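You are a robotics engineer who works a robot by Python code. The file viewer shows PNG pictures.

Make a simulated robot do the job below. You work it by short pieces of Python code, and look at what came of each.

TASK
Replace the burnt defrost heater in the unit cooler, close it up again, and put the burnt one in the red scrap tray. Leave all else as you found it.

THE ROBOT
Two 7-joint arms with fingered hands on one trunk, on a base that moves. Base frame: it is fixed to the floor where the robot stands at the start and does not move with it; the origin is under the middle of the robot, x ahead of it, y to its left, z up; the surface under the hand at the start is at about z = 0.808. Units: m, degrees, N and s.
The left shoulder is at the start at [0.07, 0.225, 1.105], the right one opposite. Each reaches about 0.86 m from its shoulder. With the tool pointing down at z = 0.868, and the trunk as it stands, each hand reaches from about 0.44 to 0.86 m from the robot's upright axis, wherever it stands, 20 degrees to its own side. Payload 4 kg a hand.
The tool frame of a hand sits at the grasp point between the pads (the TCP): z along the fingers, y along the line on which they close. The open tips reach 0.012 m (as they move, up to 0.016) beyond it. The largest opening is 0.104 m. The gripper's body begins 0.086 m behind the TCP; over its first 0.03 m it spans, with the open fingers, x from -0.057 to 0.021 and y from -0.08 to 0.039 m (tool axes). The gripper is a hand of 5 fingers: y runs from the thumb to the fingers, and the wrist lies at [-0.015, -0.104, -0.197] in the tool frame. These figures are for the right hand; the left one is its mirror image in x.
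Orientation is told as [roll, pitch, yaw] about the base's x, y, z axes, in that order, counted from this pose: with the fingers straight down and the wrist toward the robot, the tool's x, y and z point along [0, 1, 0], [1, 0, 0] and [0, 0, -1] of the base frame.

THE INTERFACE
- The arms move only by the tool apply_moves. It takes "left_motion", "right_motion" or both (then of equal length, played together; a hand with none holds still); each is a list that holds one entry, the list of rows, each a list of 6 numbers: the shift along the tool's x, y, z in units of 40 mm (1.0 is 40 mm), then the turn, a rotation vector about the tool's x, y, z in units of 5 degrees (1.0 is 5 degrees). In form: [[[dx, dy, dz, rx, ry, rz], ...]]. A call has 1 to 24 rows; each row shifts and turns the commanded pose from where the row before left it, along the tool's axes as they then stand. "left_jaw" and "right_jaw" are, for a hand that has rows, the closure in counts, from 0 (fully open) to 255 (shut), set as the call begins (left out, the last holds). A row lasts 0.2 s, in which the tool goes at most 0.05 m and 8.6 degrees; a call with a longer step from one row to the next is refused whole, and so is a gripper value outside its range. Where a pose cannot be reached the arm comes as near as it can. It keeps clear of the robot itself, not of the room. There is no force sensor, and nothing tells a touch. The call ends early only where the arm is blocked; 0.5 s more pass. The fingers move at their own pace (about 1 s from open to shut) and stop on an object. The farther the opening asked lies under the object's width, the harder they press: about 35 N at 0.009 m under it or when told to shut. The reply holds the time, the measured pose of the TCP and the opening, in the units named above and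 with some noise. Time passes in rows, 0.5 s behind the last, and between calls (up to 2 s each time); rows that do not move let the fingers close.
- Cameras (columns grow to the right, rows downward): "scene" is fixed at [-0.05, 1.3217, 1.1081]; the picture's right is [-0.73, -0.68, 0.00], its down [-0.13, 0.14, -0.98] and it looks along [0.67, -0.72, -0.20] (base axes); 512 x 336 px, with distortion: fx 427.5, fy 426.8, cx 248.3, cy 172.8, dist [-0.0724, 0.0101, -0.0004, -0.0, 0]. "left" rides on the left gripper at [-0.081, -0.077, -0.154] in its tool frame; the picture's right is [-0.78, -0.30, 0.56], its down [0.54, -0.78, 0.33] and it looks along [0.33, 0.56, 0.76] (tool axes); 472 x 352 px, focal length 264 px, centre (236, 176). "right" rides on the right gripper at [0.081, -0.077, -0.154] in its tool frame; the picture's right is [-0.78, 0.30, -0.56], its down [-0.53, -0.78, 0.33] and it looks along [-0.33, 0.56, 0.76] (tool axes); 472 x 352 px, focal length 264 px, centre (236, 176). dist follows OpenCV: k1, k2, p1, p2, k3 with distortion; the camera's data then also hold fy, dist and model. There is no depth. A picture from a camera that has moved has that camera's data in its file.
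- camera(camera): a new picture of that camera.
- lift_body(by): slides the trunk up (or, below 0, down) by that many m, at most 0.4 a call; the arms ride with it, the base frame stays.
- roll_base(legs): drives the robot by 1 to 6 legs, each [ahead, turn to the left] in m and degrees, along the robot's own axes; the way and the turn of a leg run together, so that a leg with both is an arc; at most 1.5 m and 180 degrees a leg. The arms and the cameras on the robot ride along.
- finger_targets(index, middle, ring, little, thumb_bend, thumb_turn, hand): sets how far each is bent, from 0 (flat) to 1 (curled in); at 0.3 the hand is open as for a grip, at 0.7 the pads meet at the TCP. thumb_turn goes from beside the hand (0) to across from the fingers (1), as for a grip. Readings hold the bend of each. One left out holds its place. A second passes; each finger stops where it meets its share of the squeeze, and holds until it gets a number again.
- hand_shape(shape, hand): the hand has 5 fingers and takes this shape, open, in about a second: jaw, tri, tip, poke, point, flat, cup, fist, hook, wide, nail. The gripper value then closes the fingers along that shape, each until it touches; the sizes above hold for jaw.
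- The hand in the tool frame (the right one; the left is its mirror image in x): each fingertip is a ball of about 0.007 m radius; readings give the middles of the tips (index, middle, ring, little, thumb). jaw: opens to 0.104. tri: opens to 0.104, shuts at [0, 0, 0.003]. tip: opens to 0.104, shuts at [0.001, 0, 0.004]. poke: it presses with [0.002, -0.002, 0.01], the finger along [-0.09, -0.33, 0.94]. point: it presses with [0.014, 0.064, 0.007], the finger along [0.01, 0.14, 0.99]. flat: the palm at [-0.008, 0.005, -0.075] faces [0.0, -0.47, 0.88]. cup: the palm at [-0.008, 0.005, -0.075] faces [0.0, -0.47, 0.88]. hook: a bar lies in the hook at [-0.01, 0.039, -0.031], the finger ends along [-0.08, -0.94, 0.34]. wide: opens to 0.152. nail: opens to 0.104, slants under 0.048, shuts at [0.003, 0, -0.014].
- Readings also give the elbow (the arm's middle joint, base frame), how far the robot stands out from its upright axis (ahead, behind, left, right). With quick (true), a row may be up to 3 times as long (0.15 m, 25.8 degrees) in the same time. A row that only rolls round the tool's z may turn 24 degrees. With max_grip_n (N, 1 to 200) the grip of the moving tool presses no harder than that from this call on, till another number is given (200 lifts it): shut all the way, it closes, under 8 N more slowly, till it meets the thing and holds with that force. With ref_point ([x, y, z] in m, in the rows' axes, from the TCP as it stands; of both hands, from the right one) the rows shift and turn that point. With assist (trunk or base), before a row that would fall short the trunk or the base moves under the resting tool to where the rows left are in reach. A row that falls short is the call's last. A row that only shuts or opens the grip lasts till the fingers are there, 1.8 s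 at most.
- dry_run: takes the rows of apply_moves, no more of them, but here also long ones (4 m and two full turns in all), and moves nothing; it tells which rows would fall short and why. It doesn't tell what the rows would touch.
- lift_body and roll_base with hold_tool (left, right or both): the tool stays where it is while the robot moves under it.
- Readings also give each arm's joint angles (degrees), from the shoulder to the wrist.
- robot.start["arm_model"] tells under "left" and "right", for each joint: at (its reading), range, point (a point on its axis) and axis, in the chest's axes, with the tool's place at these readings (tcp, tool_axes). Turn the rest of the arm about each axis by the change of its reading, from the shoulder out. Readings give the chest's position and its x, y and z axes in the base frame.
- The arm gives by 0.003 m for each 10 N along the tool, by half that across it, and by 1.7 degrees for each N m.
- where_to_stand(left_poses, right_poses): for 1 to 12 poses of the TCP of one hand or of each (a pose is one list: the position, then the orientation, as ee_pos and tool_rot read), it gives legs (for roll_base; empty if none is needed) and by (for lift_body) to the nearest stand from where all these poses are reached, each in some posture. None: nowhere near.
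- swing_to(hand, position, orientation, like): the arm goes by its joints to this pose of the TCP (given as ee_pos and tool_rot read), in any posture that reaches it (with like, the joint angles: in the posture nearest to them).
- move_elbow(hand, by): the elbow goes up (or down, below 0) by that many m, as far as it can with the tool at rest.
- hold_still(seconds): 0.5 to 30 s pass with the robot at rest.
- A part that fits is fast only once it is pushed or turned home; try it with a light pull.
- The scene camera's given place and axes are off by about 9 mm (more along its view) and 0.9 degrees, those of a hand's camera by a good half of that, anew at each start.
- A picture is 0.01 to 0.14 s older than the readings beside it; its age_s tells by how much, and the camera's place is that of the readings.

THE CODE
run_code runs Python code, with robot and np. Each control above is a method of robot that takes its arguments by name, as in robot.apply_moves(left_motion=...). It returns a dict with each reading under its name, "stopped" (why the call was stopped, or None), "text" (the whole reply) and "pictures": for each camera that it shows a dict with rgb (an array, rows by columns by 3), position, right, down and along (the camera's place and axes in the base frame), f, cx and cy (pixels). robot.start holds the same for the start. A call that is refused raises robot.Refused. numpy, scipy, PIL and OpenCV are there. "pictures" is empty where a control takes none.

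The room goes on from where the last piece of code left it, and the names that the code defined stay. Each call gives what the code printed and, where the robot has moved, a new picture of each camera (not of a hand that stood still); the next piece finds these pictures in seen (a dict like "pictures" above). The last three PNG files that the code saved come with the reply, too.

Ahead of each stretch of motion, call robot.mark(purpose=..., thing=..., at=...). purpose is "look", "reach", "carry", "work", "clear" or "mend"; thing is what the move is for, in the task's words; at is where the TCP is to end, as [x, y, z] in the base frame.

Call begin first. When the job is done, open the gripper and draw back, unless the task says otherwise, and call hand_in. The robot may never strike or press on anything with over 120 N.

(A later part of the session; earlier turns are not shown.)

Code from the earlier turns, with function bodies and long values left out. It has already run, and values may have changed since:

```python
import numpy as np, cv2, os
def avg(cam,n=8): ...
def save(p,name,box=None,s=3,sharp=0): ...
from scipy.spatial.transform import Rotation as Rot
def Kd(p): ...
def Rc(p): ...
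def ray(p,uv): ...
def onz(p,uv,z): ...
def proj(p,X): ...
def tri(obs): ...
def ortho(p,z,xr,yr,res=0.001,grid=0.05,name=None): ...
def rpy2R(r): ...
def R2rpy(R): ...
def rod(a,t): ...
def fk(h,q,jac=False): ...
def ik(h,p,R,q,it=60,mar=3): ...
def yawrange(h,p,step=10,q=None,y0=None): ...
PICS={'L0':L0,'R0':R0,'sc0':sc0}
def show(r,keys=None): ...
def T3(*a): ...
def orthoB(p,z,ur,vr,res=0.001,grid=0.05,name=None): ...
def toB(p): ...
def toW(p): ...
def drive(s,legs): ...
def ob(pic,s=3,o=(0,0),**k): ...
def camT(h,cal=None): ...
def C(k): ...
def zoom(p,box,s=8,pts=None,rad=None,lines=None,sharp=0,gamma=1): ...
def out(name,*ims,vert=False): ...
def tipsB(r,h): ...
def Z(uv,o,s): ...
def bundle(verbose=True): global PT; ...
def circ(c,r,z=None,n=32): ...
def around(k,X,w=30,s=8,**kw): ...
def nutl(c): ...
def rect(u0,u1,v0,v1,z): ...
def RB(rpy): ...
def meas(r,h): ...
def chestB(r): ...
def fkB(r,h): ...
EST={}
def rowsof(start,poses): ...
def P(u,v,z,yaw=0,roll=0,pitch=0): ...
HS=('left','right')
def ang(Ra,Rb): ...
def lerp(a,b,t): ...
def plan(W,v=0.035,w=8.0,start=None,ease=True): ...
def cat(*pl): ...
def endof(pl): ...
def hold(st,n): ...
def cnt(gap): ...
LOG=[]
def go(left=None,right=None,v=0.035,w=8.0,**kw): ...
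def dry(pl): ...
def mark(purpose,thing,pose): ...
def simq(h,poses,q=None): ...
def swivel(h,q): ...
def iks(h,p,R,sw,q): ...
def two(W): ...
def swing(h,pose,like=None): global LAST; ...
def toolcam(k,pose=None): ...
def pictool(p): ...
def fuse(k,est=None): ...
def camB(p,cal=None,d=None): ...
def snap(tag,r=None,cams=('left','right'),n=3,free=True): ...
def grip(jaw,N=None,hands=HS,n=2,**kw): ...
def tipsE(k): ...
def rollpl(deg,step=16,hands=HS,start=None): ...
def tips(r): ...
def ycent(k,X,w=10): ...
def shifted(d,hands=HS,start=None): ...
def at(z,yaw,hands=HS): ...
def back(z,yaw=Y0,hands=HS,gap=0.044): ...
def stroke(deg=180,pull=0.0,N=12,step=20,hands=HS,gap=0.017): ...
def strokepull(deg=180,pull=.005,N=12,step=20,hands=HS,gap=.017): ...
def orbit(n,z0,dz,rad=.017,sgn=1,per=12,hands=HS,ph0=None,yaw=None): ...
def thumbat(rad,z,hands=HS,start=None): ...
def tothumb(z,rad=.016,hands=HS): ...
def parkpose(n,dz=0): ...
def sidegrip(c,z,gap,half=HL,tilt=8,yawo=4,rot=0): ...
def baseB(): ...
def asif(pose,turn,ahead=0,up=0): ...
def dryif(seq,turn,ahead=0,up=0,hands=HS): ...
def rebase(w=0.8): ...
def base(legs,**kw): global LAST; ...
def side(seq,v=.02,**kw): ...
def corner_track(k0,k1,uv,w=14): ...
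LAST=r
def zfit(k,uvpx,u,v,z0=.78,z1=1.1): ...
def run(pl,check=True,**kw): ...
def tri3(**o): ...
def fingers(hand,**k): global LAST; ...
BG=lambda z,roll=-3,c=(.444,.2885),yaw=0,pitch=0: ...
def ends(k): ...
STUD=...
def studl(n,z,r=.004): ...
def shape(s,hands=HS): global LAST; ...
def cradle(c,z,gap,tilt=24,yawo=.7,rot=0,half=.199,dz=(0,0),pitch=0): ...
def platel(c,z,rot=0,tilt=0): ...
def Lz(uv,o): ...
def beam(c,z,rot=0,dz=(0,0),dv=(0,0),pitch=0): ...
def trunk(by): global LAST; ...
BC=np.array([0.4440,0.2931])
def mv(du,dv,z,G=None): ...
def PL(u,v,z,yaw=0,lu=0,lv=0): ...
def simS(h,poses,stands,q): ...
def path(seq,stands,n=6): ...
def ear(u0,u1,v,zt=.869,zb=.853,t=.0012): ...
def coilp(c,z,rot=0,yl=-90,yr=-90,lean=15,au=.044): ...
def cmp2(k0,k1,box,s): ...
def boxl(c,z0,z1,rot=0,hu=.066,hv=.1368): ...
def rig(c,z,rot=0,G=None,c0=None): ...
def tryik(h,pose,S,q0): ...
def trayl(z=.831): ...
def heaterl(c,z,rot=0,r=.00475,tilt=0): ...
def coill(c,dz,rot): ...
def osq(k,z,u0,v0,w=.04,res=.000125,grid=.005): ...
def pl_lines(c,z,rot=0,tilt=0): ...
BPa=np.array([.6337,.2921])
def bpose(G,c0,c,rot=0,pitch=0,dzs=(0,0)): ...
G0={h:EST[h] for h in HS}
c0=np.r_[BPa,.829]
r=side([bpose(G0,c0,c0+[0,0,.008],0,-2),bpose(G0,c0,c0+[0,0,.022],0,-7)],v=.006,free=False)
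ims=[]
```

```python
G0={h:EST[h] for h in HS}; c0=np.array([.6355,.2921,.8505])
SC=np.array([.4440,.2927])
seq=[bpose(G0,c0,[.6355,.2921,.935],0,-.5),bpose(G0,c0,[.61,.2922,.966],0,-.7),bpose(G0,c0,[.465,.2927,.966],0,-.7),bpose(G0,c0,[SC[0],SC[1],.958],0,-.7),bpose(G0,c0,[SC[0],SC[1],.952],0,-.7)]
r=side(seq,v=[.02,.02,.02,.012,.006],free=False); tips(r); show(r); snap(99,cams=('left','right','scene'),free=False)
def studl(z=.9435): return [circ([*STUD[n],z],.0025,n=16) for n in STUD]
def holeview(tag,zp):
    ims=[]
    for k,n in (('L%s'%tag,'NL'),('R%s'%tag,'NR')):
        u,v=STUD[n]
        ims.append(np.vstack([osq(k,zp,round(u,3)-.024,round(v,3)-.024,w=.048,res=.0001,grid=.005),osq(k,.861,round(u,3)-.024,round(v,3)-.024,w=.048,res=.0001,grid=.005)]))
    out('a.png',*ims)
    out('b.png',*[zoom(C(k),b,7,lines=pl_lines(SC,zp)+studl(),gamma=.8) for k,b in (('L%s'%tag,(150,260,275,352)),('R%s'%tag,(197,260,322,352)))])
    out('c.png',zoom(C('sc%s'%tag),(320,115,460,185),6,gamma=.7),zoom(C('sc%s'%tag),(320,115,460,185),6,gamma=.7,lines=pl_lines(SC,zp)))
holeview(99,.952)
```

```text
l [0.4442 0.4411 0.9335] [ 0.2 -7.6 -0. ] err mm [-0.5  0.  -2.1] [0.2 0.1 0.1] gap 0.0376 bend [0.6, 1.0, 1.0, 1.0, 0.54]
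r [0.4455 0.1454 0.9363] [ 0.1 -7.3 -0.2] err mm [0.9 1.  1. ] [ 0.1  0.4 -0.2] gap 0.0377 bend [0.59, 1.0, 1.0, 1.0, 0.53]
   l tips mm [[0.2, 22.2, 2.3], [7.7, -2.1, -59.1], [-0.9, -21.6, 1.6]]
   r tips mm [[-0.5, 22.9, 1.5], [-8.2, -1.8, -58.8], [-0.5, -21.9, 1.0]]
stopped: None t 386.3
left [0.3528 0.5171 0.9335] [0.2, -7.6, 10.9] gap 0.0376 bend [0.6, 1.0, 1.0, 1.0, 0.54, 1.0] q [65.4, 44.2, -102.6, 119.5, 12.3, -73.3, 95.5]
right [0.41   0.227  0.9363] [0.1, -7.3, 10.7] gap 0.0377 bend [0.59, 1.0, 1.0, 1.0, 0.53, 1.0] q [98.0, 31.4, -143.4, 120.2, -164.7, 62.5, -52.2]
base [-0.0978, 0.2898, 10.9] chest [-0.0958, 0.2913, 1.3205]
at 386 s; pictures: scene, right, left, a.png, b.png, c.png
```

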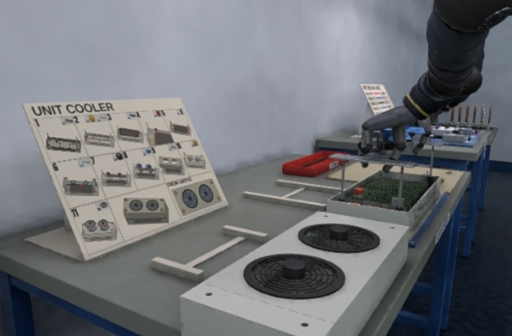

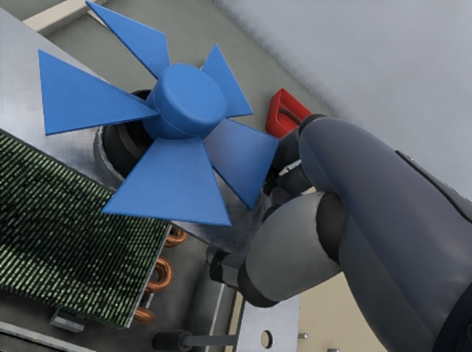

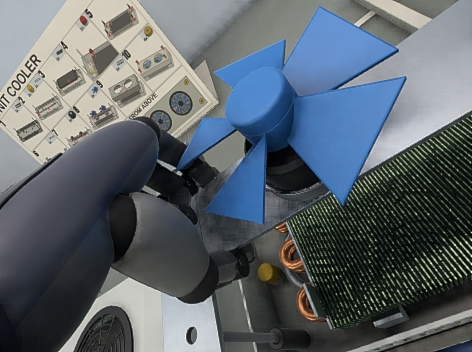

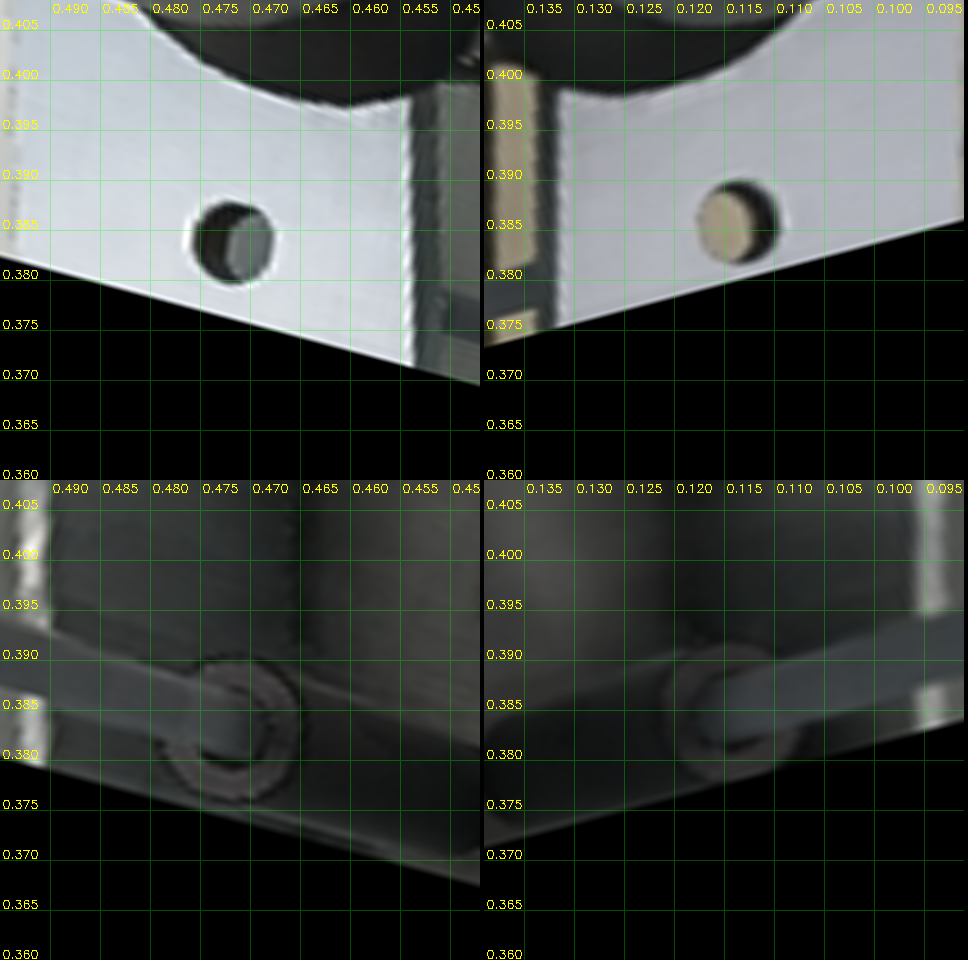

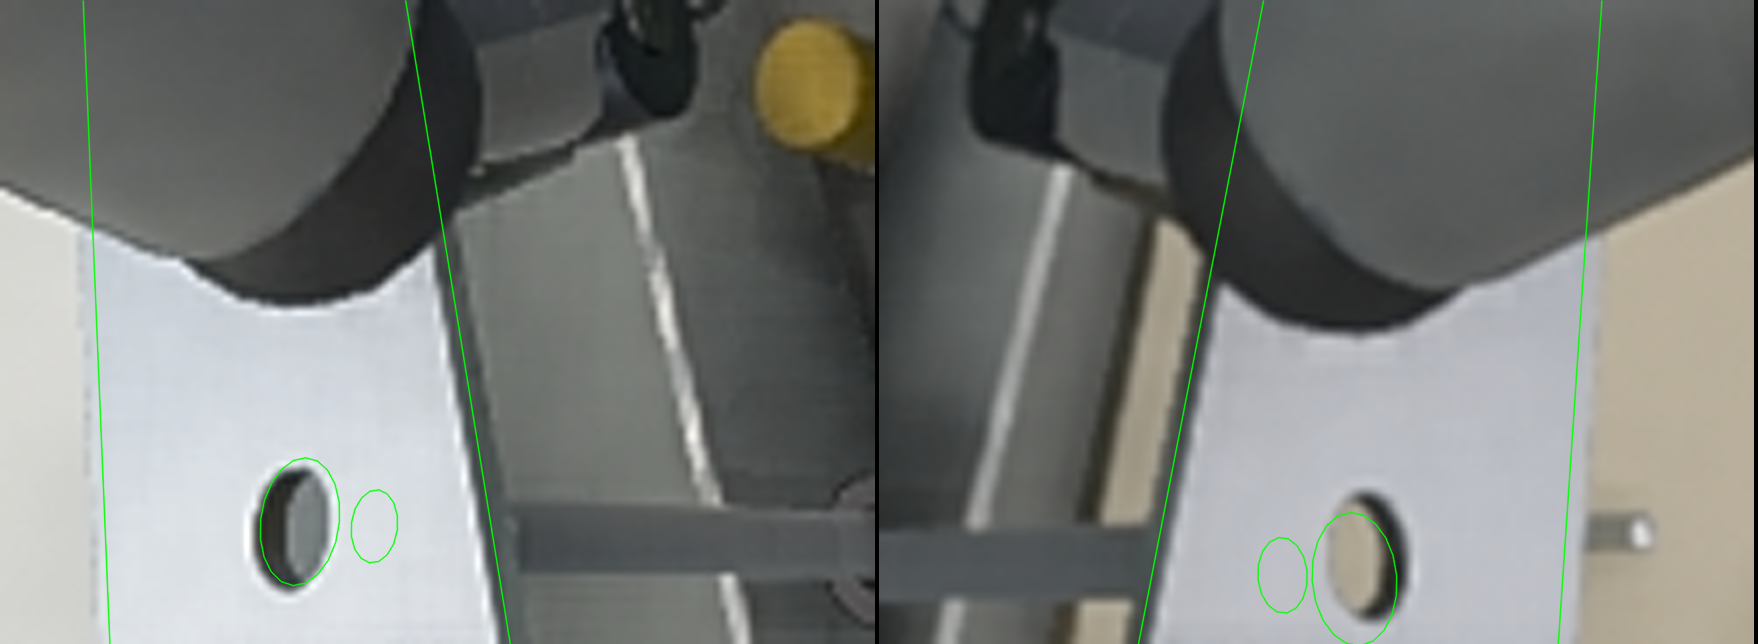

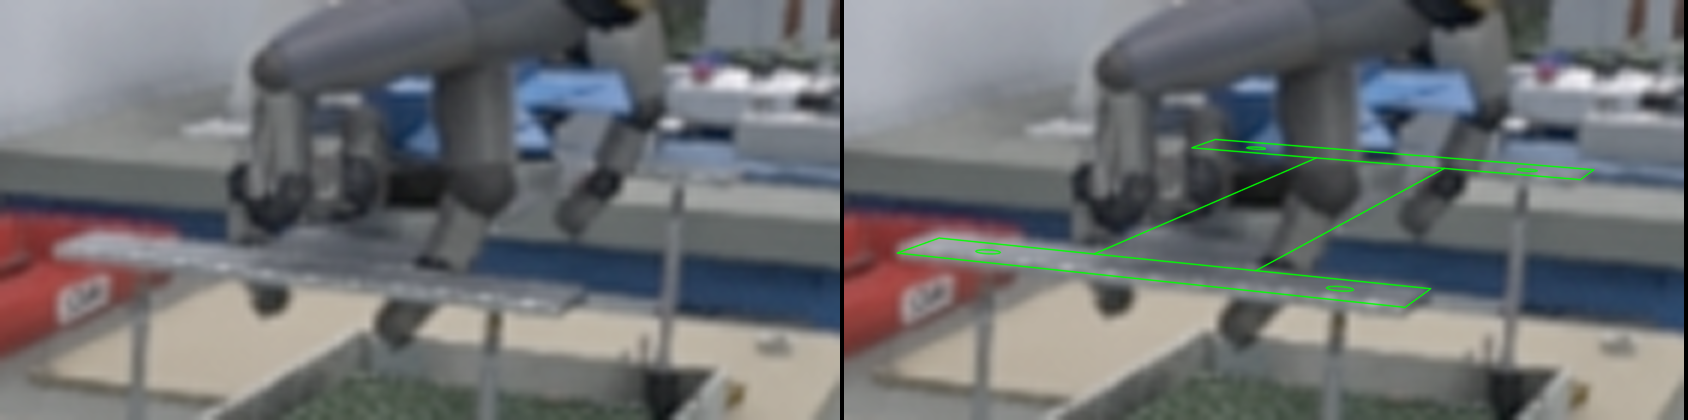

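```python
G0={h:EST[h] for h in HS}
def dd(l,r_,G=None):
    G=G or G0; return {'left':(G['left'][0]+l,G['left'][1]),'right':(G['right'][0]+r_,G['right'][1])}
r=side([dd([-.0003,.0003,-.004],[-.0007,.0003,-.004]),dd([-.0003,.0003,-.015],[-.0007,.0003,-.015])],v=.003,free=False); tips(r); snap(100,cams=('left','right','scene'),free=False)
holeview(100,.938)
```

```text
Traceback (most recent call last):
  File "code131", line 4, in <module>
    r=side([dd([-.0003,.0003,-.004],[-.0007,.0003,-.004]),dd([-.0003,.0003,-.015],[-.0007,.0003,-.015])],v=.003,free=False); tips(r); snap(100,cams=('left','right','scene'),free=False)
  File "code49", line 6, in side
    def side(seq,v=.02,**kw): return run(plan({h:[s[h] for s in seq] for h in HS},v=v),**kw)
                                     ~~~^^^^^^^^^^^^^^^^^^^^^^^^^^^^^^^^^^^^^^^^^^^^^^^^^^^^
  File "code58", line 8, in run
    if 'every row is in reach' not in t: raise RuntimeError('\n'.join(l for l in t.split('\n') if 'fingertips' not in l))
                                         ^^^^^^^^^^^^^^^^^^^^^^^^^^^^^^^^^^^^^^^^^^^^^^^^^^^^^^^^^^^^^^^^^^^^^^^^^^^^^^^^
RuntimeError: right hand would fall short: row 4 (row 4: joint 3, 5 at its end (1 is at the shoulder); short by 0.004 m and 1.0 degrees; another posture of the arm reaches the last pose; with assist the robot looks for a place from which the rows are in reach)
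at 386 s; pictures: scene
```

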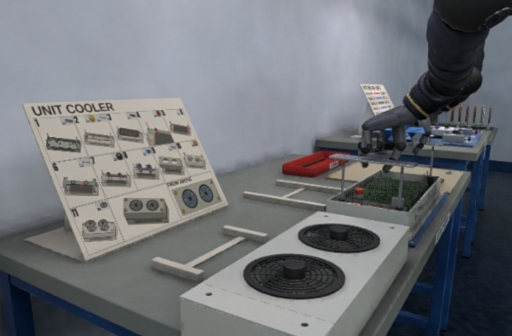

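```python
r=trunk(-.005); tips(r); snap(100,cams=('left','right','scene'),free=False)
holeview(100,.948)
```

```text
l [0.4503 0.4427 0.9319] err [5.6 1.7 1.3]
r [0.451  0.1451 0.9334] err [6.4 0.7 3.1]
chest 1.3205 -> 1.3143 None
   l tips mm [[-7.6, 14.4, 1.0], [7.7, -1.9, -60.0], [-2.6, -7.7, -3.0]]
   r tips mm [[0.3, 14.8, 1.1], [-8.0, -2.4, -59.9], [2.2, -9.1, -2.6]]
at 387 s; pictures: scene, right, left, a.png, b.png, c.png
```

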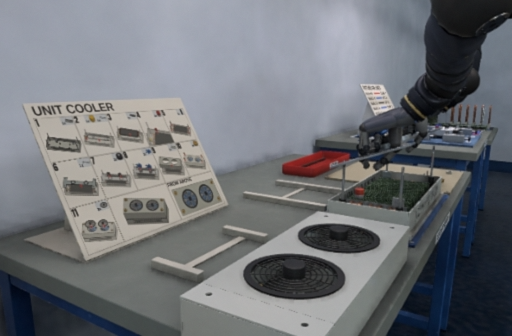

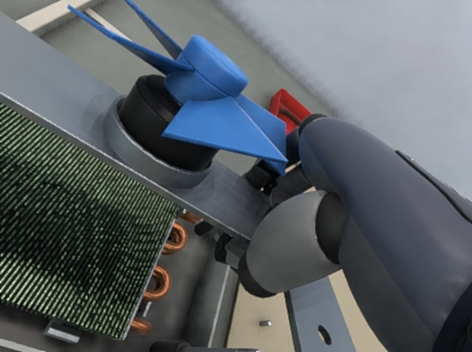

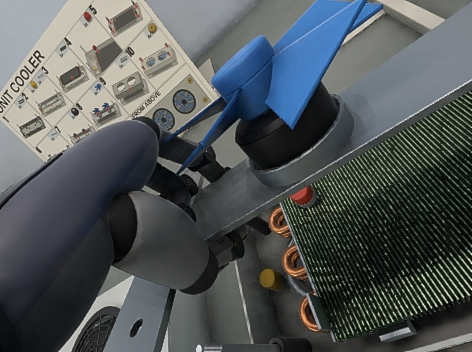

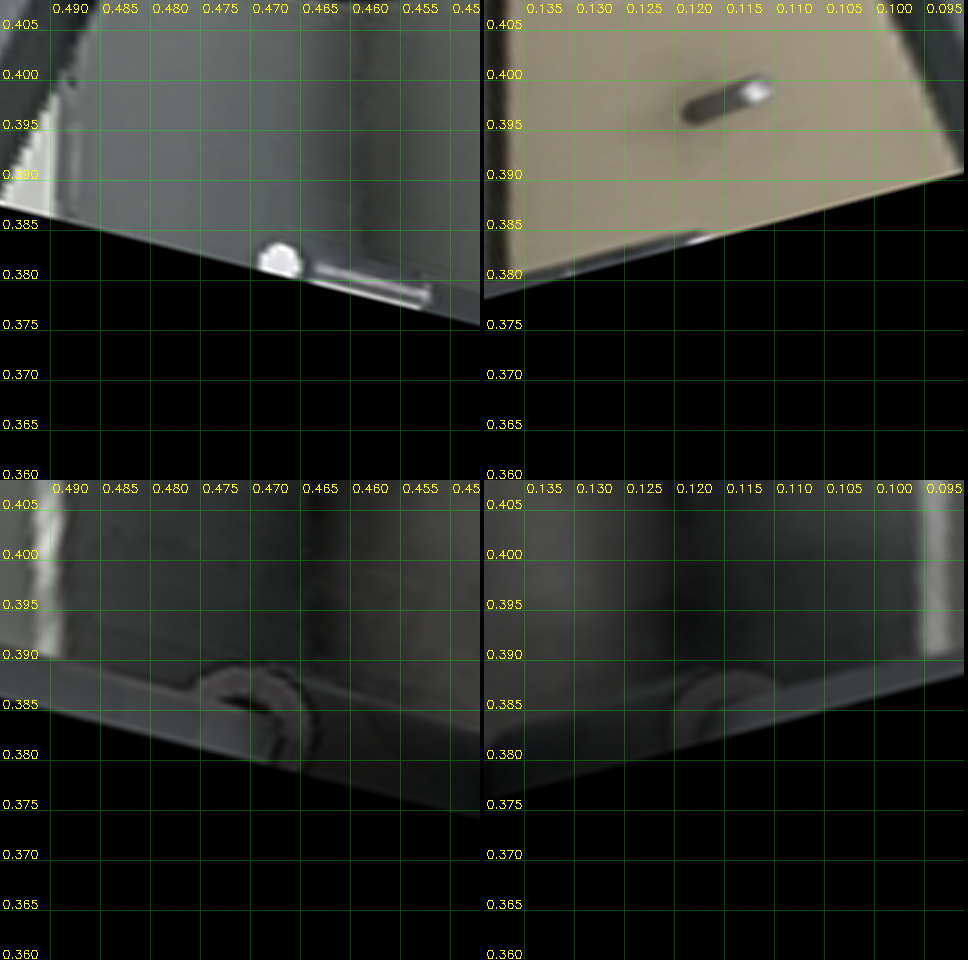

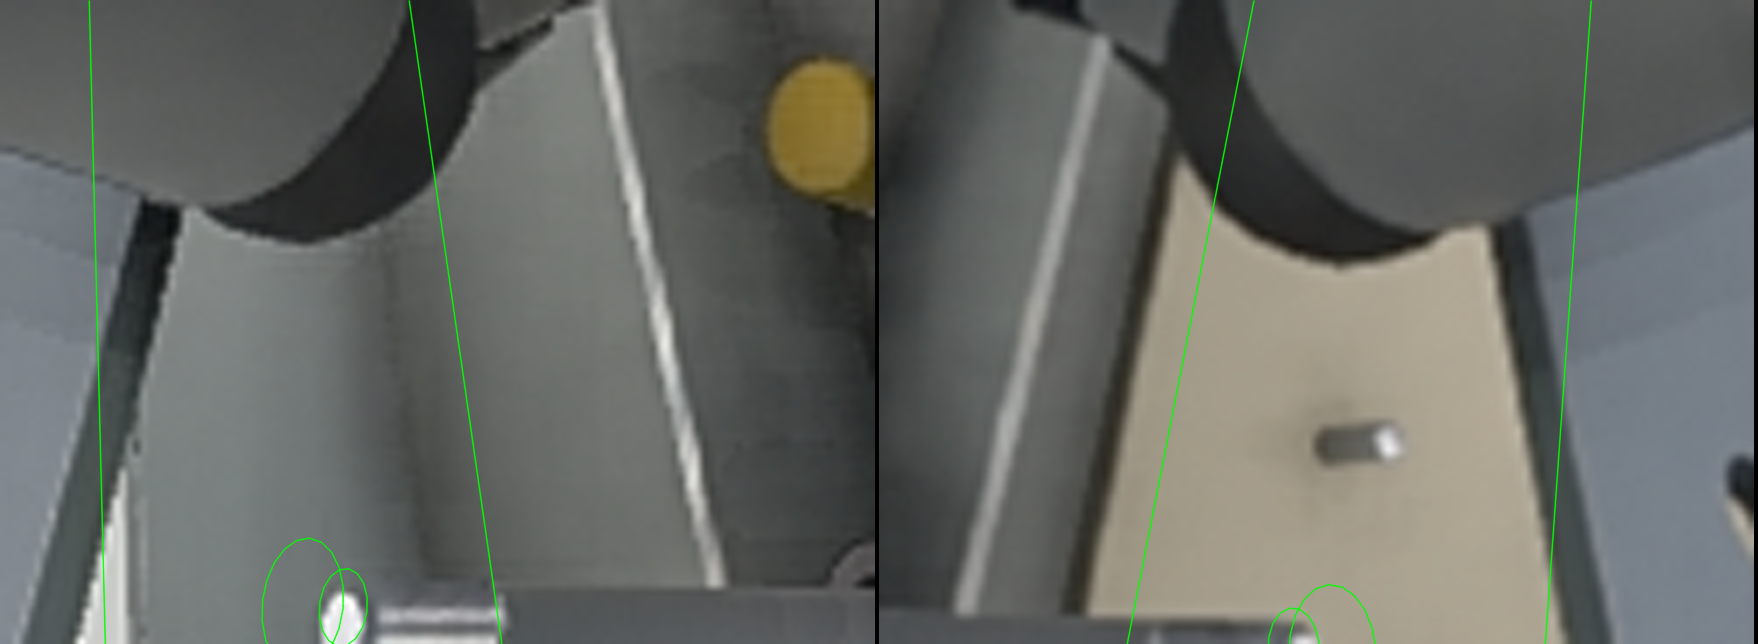

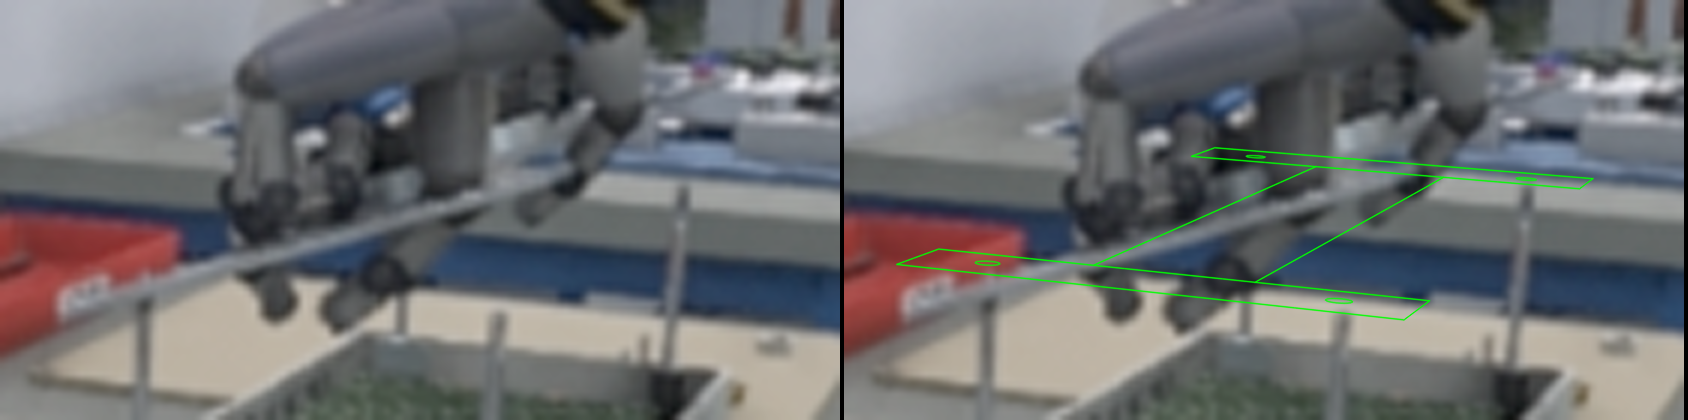

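```python
for h in HS: print(h,LAST[h+'_finger_gap'],LAST[h+'_bend'],np.round(np.array(LAST[h+'_fingertips'])*1000,1).tolist(),LAST[h+'_joint angles'],LAST[h+'_tool_rot'])
snap(101,cams=('left','right','scene'),free=False)
out('a.png',zoom(C('sc101'),(320,125,440,185),14,gamma=.7,pts=[[*STUD[n],.9437] for n in STUD]))
out('b.png',*[cv2.resize(PICS[k]['rgb'],None,fx=2,fy=2,interpolation=cv2.INTER_CUBIC) for k in ('L101','R101')])
```

```text
left 0.0332 [0.67, 1.0, 1.0, 1.0, 0.6, 1.0] [[-7.6, 14.4, 1.0], [7.7, -1.9, -60.0], [25.4, -4.8, -65.0], [36.2, -6.3, -70.2], [-2.6, -7.7, -3.0]] [65.3, 44.0, -102.2, 119.1, 12.2, -73.9, 96.1] [0.1, -8.0, 12.0]
right 0.031 [0.67, 1.0, 1.0, 1.0, 0.6, 1.0] [[0.3, 14.8, 1.1], [-8.0, -2.4, -59.9], [-25.3, -4.8, -65.7], [-36.9, -5.8, -69.2], [2.2, -9.1, -2.6]] [100.8, 28.4, -146.6, 119.9, -163.9, 61.3, -48.7] [-0.2, -7.2, 10.6]
at 387 s; pictures: a.png, b.png
```

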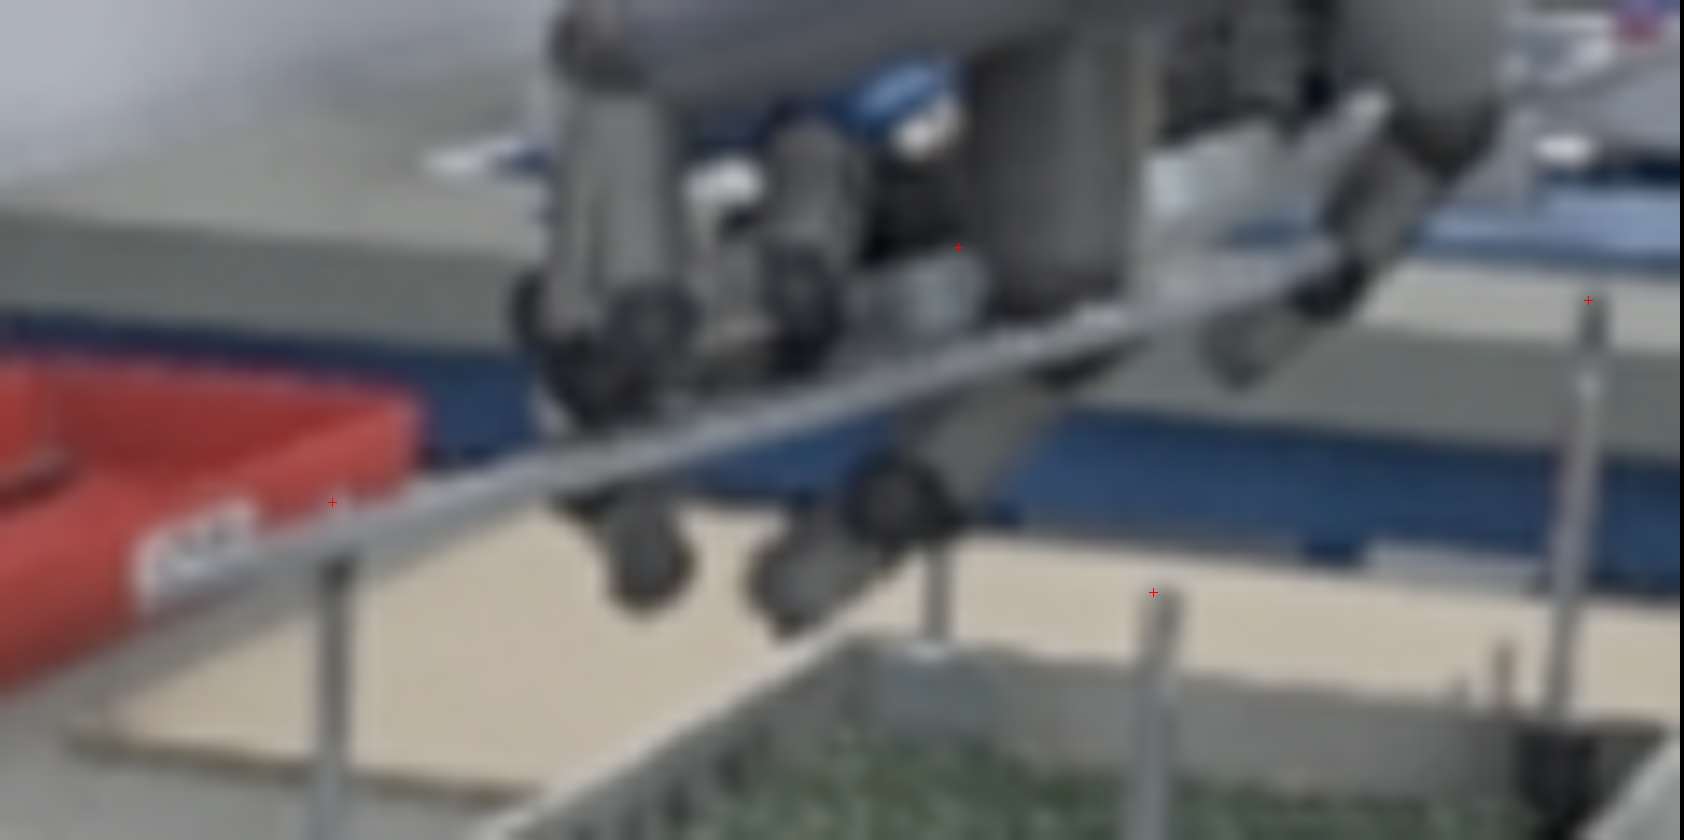

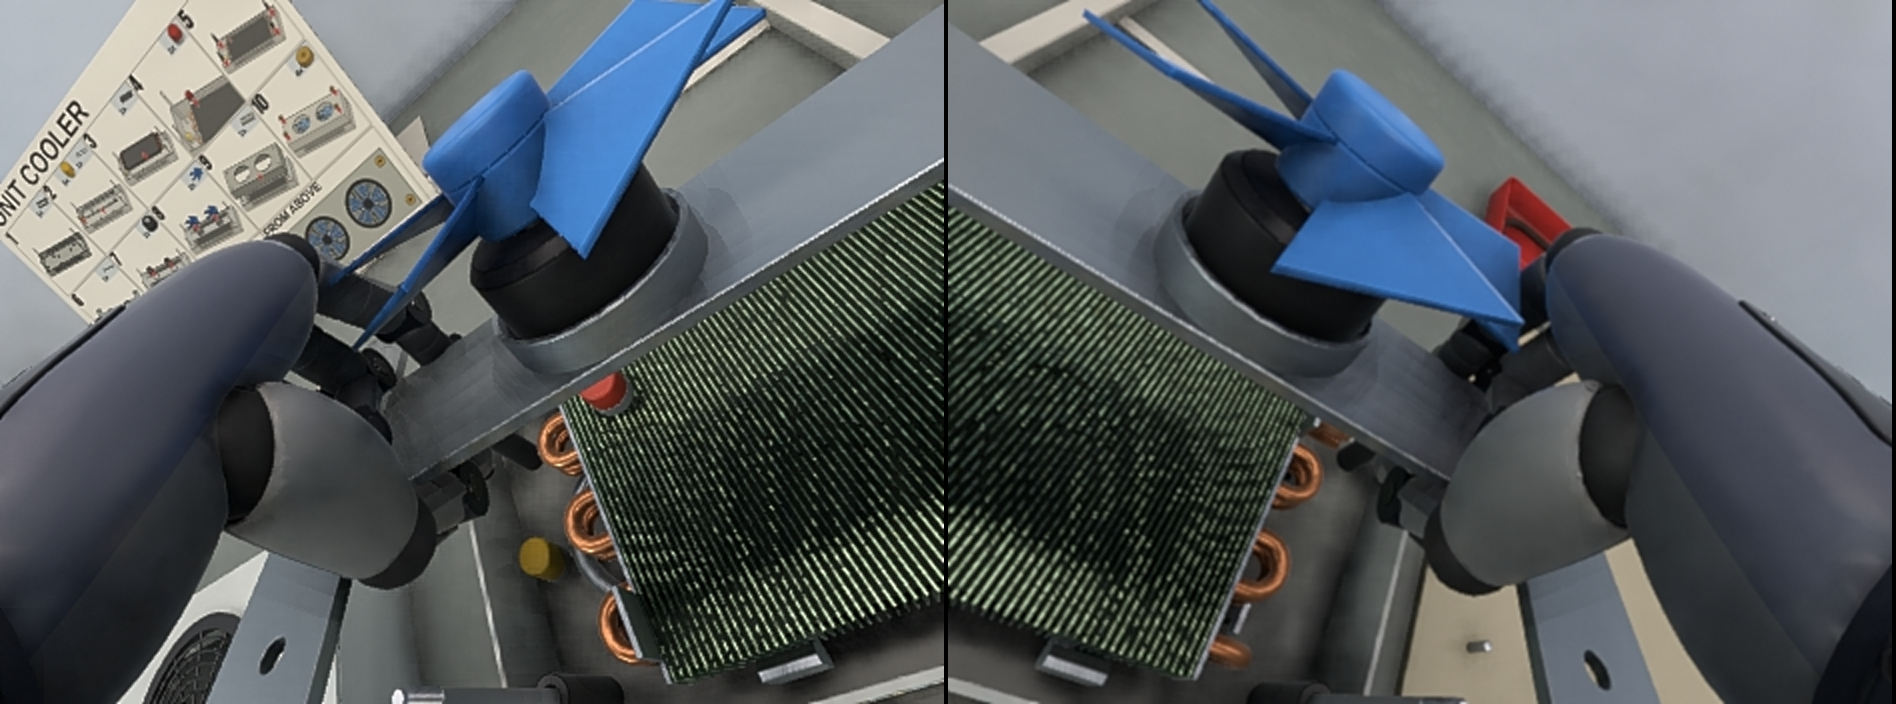

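```python
mark('mend','fan bridge',beam(BC,.857)['left'])
def ease(gap,N,tag,n=3):
    r=run(hold({h:EST[h] for h in HS},n),check=False,jaw=cnt(gap),free=False,max_grip_n=N); tips(r); snap(tag,cams=('left','right','scene'),free=False)
    out('a.png',zoom(C('sc%s'%tag),(320,125,440,195),12,gamma=.7,pts=[[*STUD[n],.9437] for n in STUD]))
    out('b.png',*[cv2.resize(PICS[k+str(tag)]['rgb'],None,fx=2,fy=2,interpolation=cv2.INTER_CUBIC) for k in 'LR'])
    return r
r=ease(.0365,16,102)
```

```text
l [0.4487 0.4414 0.9282] [ 0.1 -7.9  0.6] err mm [ 3.9  0.4 -2.4] [ 0.1 -0.2  0.6] gap 0.0346 bend [0.63, 1.0, 1.0, 1.0, 0.57]
r [0.4482 0.1459 0.9294] [-0.3 -7.1 -0.4] err mm [ 3.5  1.5 -0.9] [-0.3  0.7 -0.5] gap 0.0349 bend [0.62, 1.0, 1.0, 1.0, 0.57]
   l tips mm [[-5.9, 18.7, 1.7], [8.9, -2.3, -58.8], [-3.1, -10.4, -3.2]]
   r tips mm [[0.9, 18.3, 2.3], [-8.3, -2.2, -58.9], [2.4, -14.1, -0.8]]
at 389 s; pictures: scene, right, left, a.png, b.png
```

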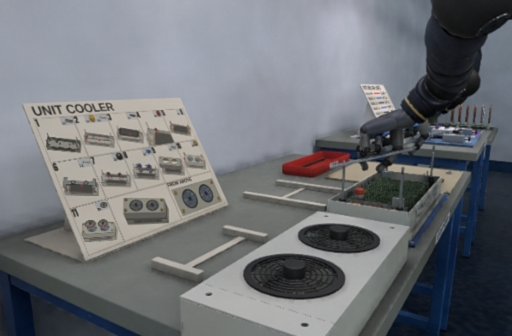

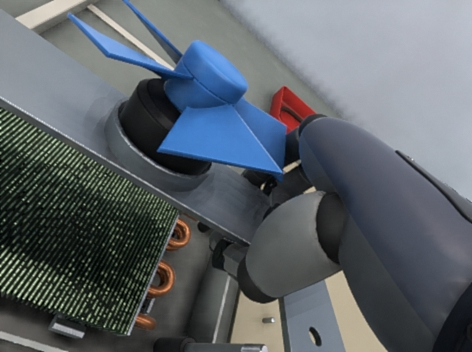

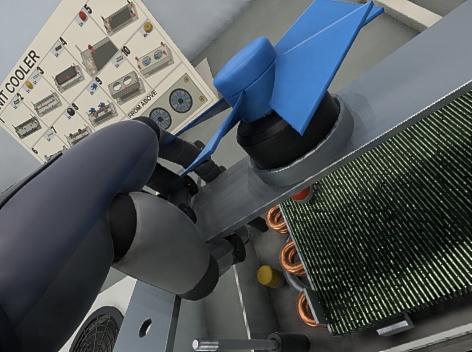

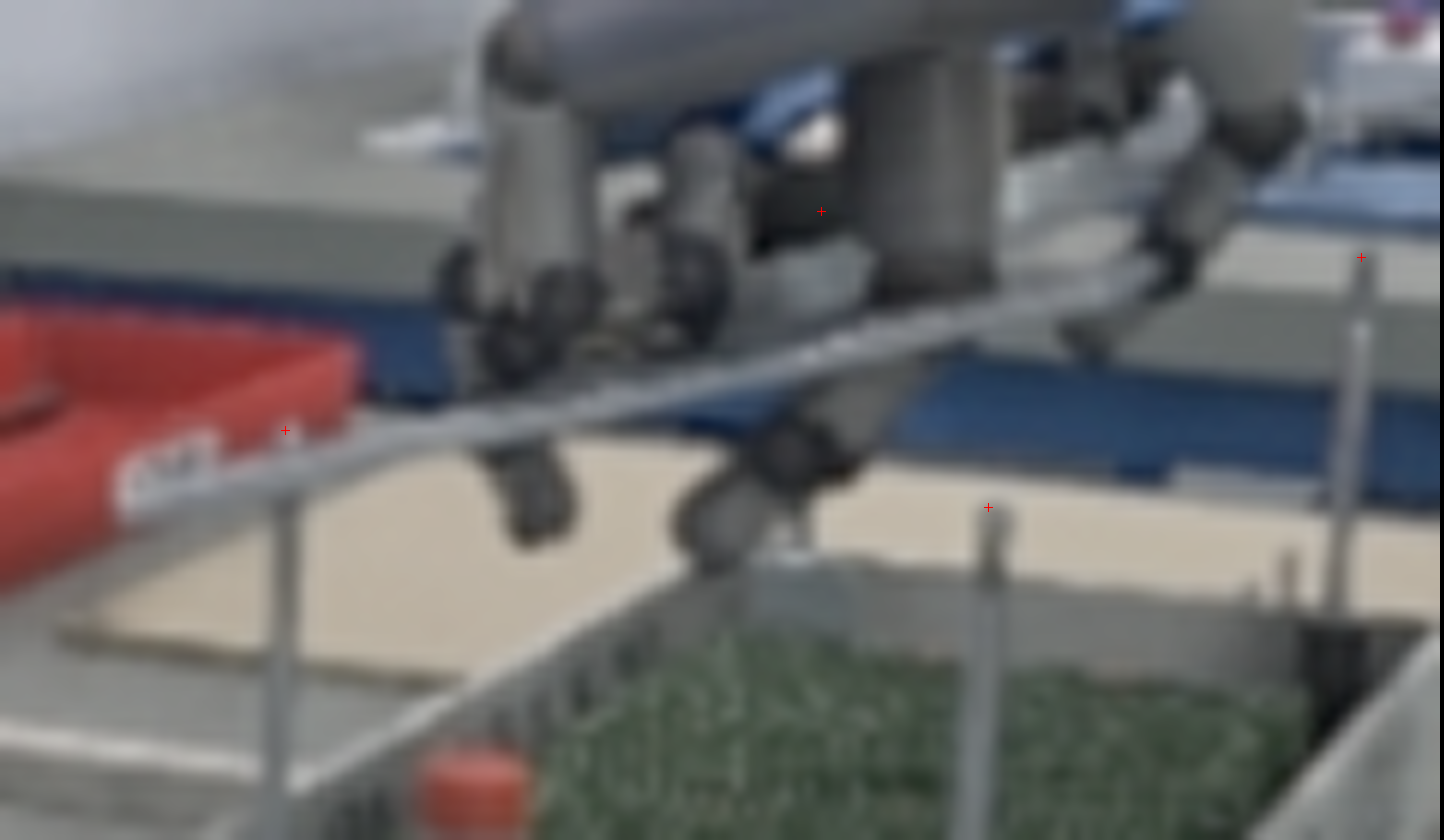

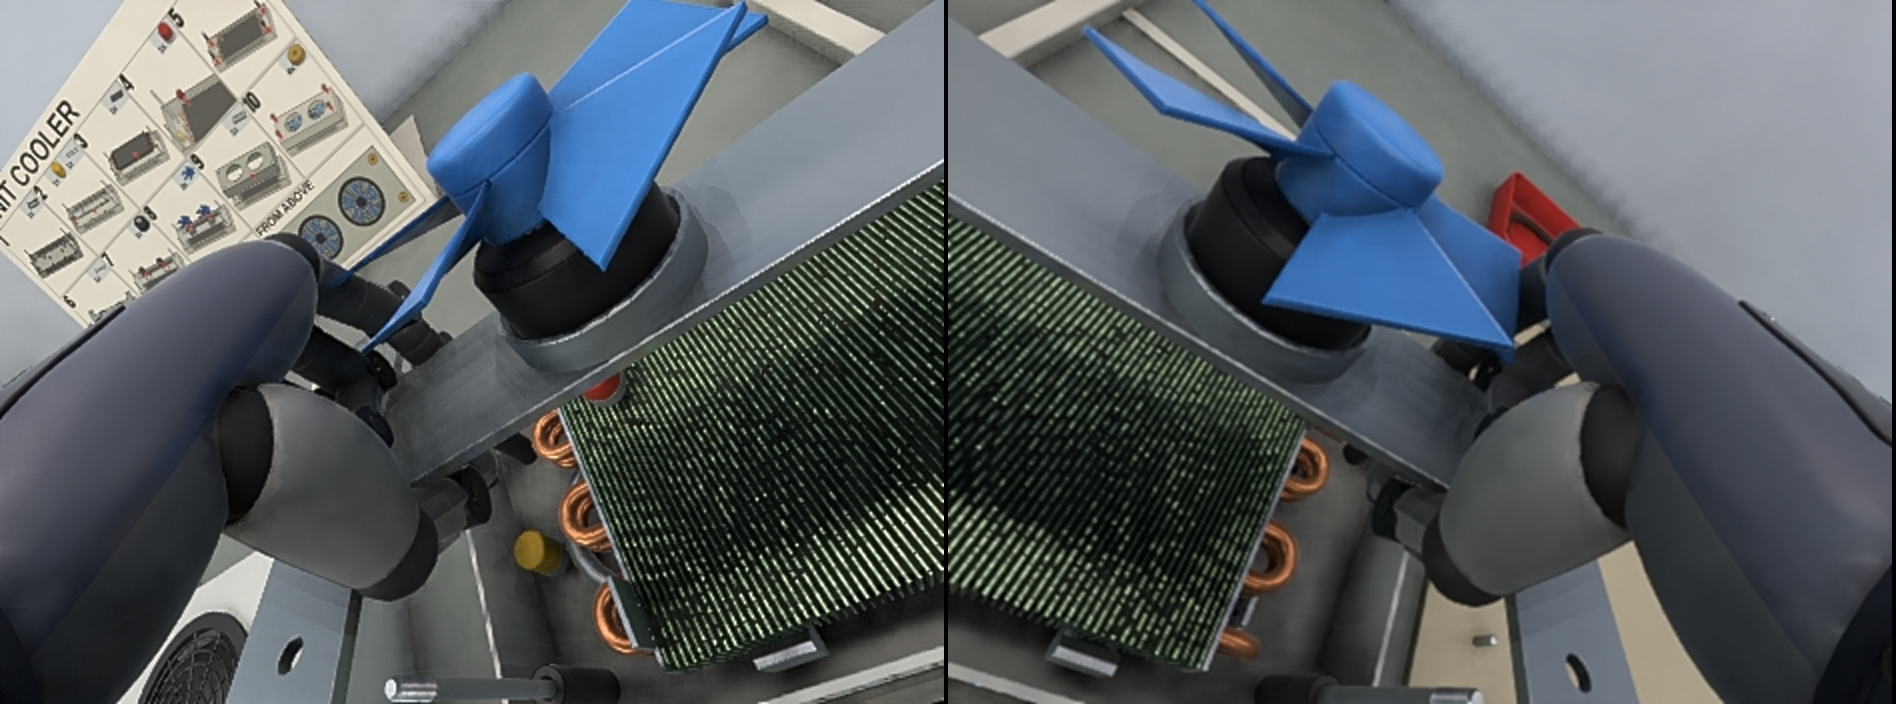

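```python
r=ease(.041,14,103)
```

```text
l [0.4481 0.4417 0.9287] [ 0.1 -7.9  0.5] err mm [ 3.4  0.7 -1.9] [ 0.1 -0.2  0.5] gap 0.0349 bend [0.62, 1.0, 1.0, 1.0, 0.57]
r [0.4478 0.1461 0.9294] [-0.3 -7.  -0.4] err mm [ 3.2  1.6 -0.9] [-0.3  0.8 -0.5] gap 0.0352 bend [0.61, 1.0, 1.0, 1.0, 0.56]
   l tips mm [[-5.2, 18.9, 2.0], [8.9, -2.3, -58.8], [-2.4, -13.8, -1.3]]
   r tips mm [[-0.6, 19.9, 2.0], [-8.3, -2.2, -58.9], [2.1, -16.5, -0.7]]
at 395 s; pictures: scene, a.png, b.png
```

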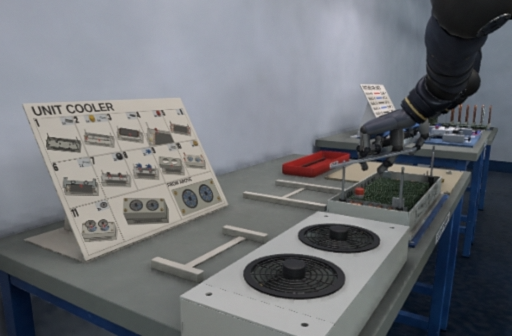

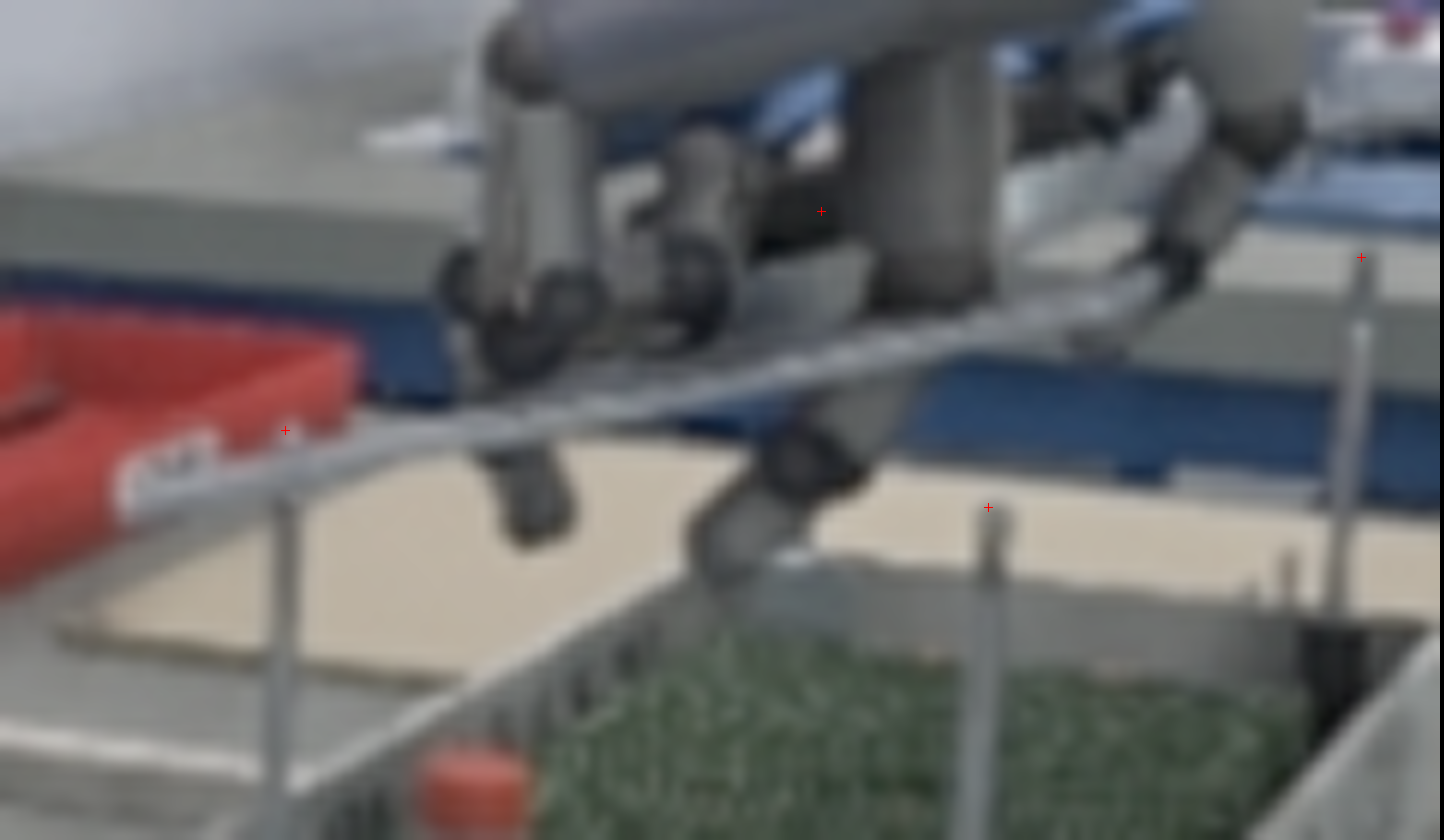

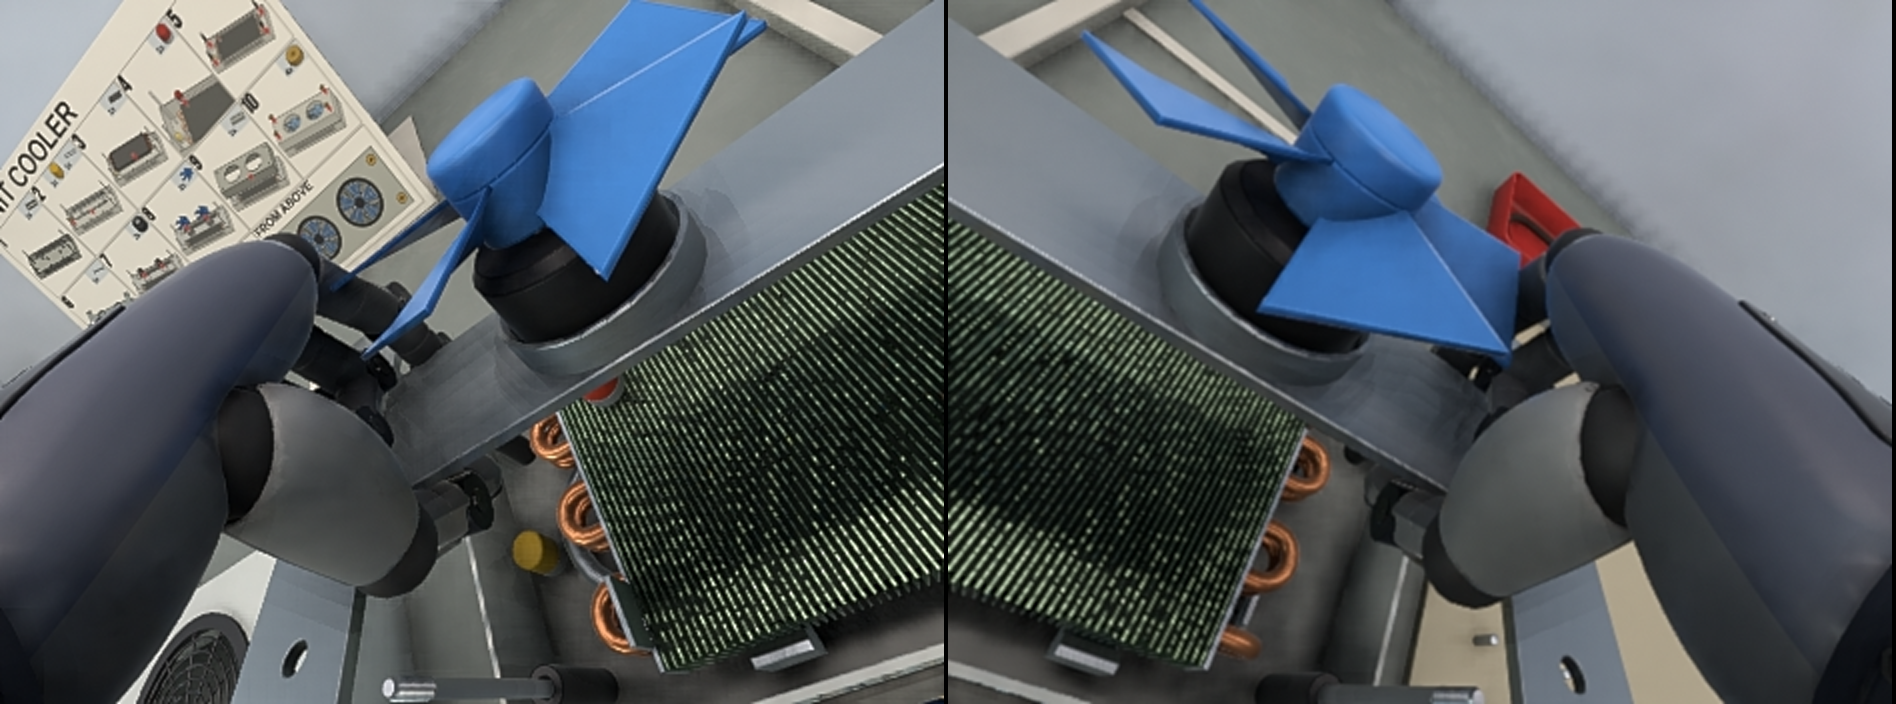

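```python
print(LAST['text'][:400])
r=ease(.045,14,104,n=1)
```

```text
t: 394.5
left_ee_pos: [0.3565, 0.5185, 0.9287]
left_tool_rot: [0.1, -7.9, 11.4]
left_finger_gap: 0.0349
left_shape: tip
left_bend: [0.62, 1.0, 1.0, 1.0, 0.57, 1.0]
left_fingertips: [[-0.0052, 0.0189, 0.002], [0.0089, -0.0023, -0.0588], [0.025, -0.0054, -0.064], [0.0362, -0.0063, -0.0702], [-0.0024, -0.0138, -0.0013]]
left_joint angles: [65.0, 44.1, -102.5, 119.0, 11.9, -73.2, 95.8]
left_elbow: [0.
l [0.4441 0.4395 0.9336] [ 0.1 -8.3  0.1] err mm [-0.6 -1.5  3. ] [ 0.1 -0.6  0.1] gap 0.0462 bend [0.55, 0.99, 1.0, 1.0, 0.52]
r [0.4453 0.1468 0.9326] [-0.4 -7.3 -0.3] err mm [0.7 2.4 2.3] [-0.4  0.5 -0.4] gap 0.0449 bend [0.52, 0.93, 0.95, 0.96, 0.53]
   l tips mm [[-0.1, 26.2, 2.9], [7.7, -3.4, -55.8], [0.6, -34.6, 2.8]]
   r tips mm [[1.0, 30.2, 3.7], [-7.9, -2.7, -46.1], [0.1, -30.3, 3.3]]
at 397 s; pictures: scene, right, left, a.png, b.png
```

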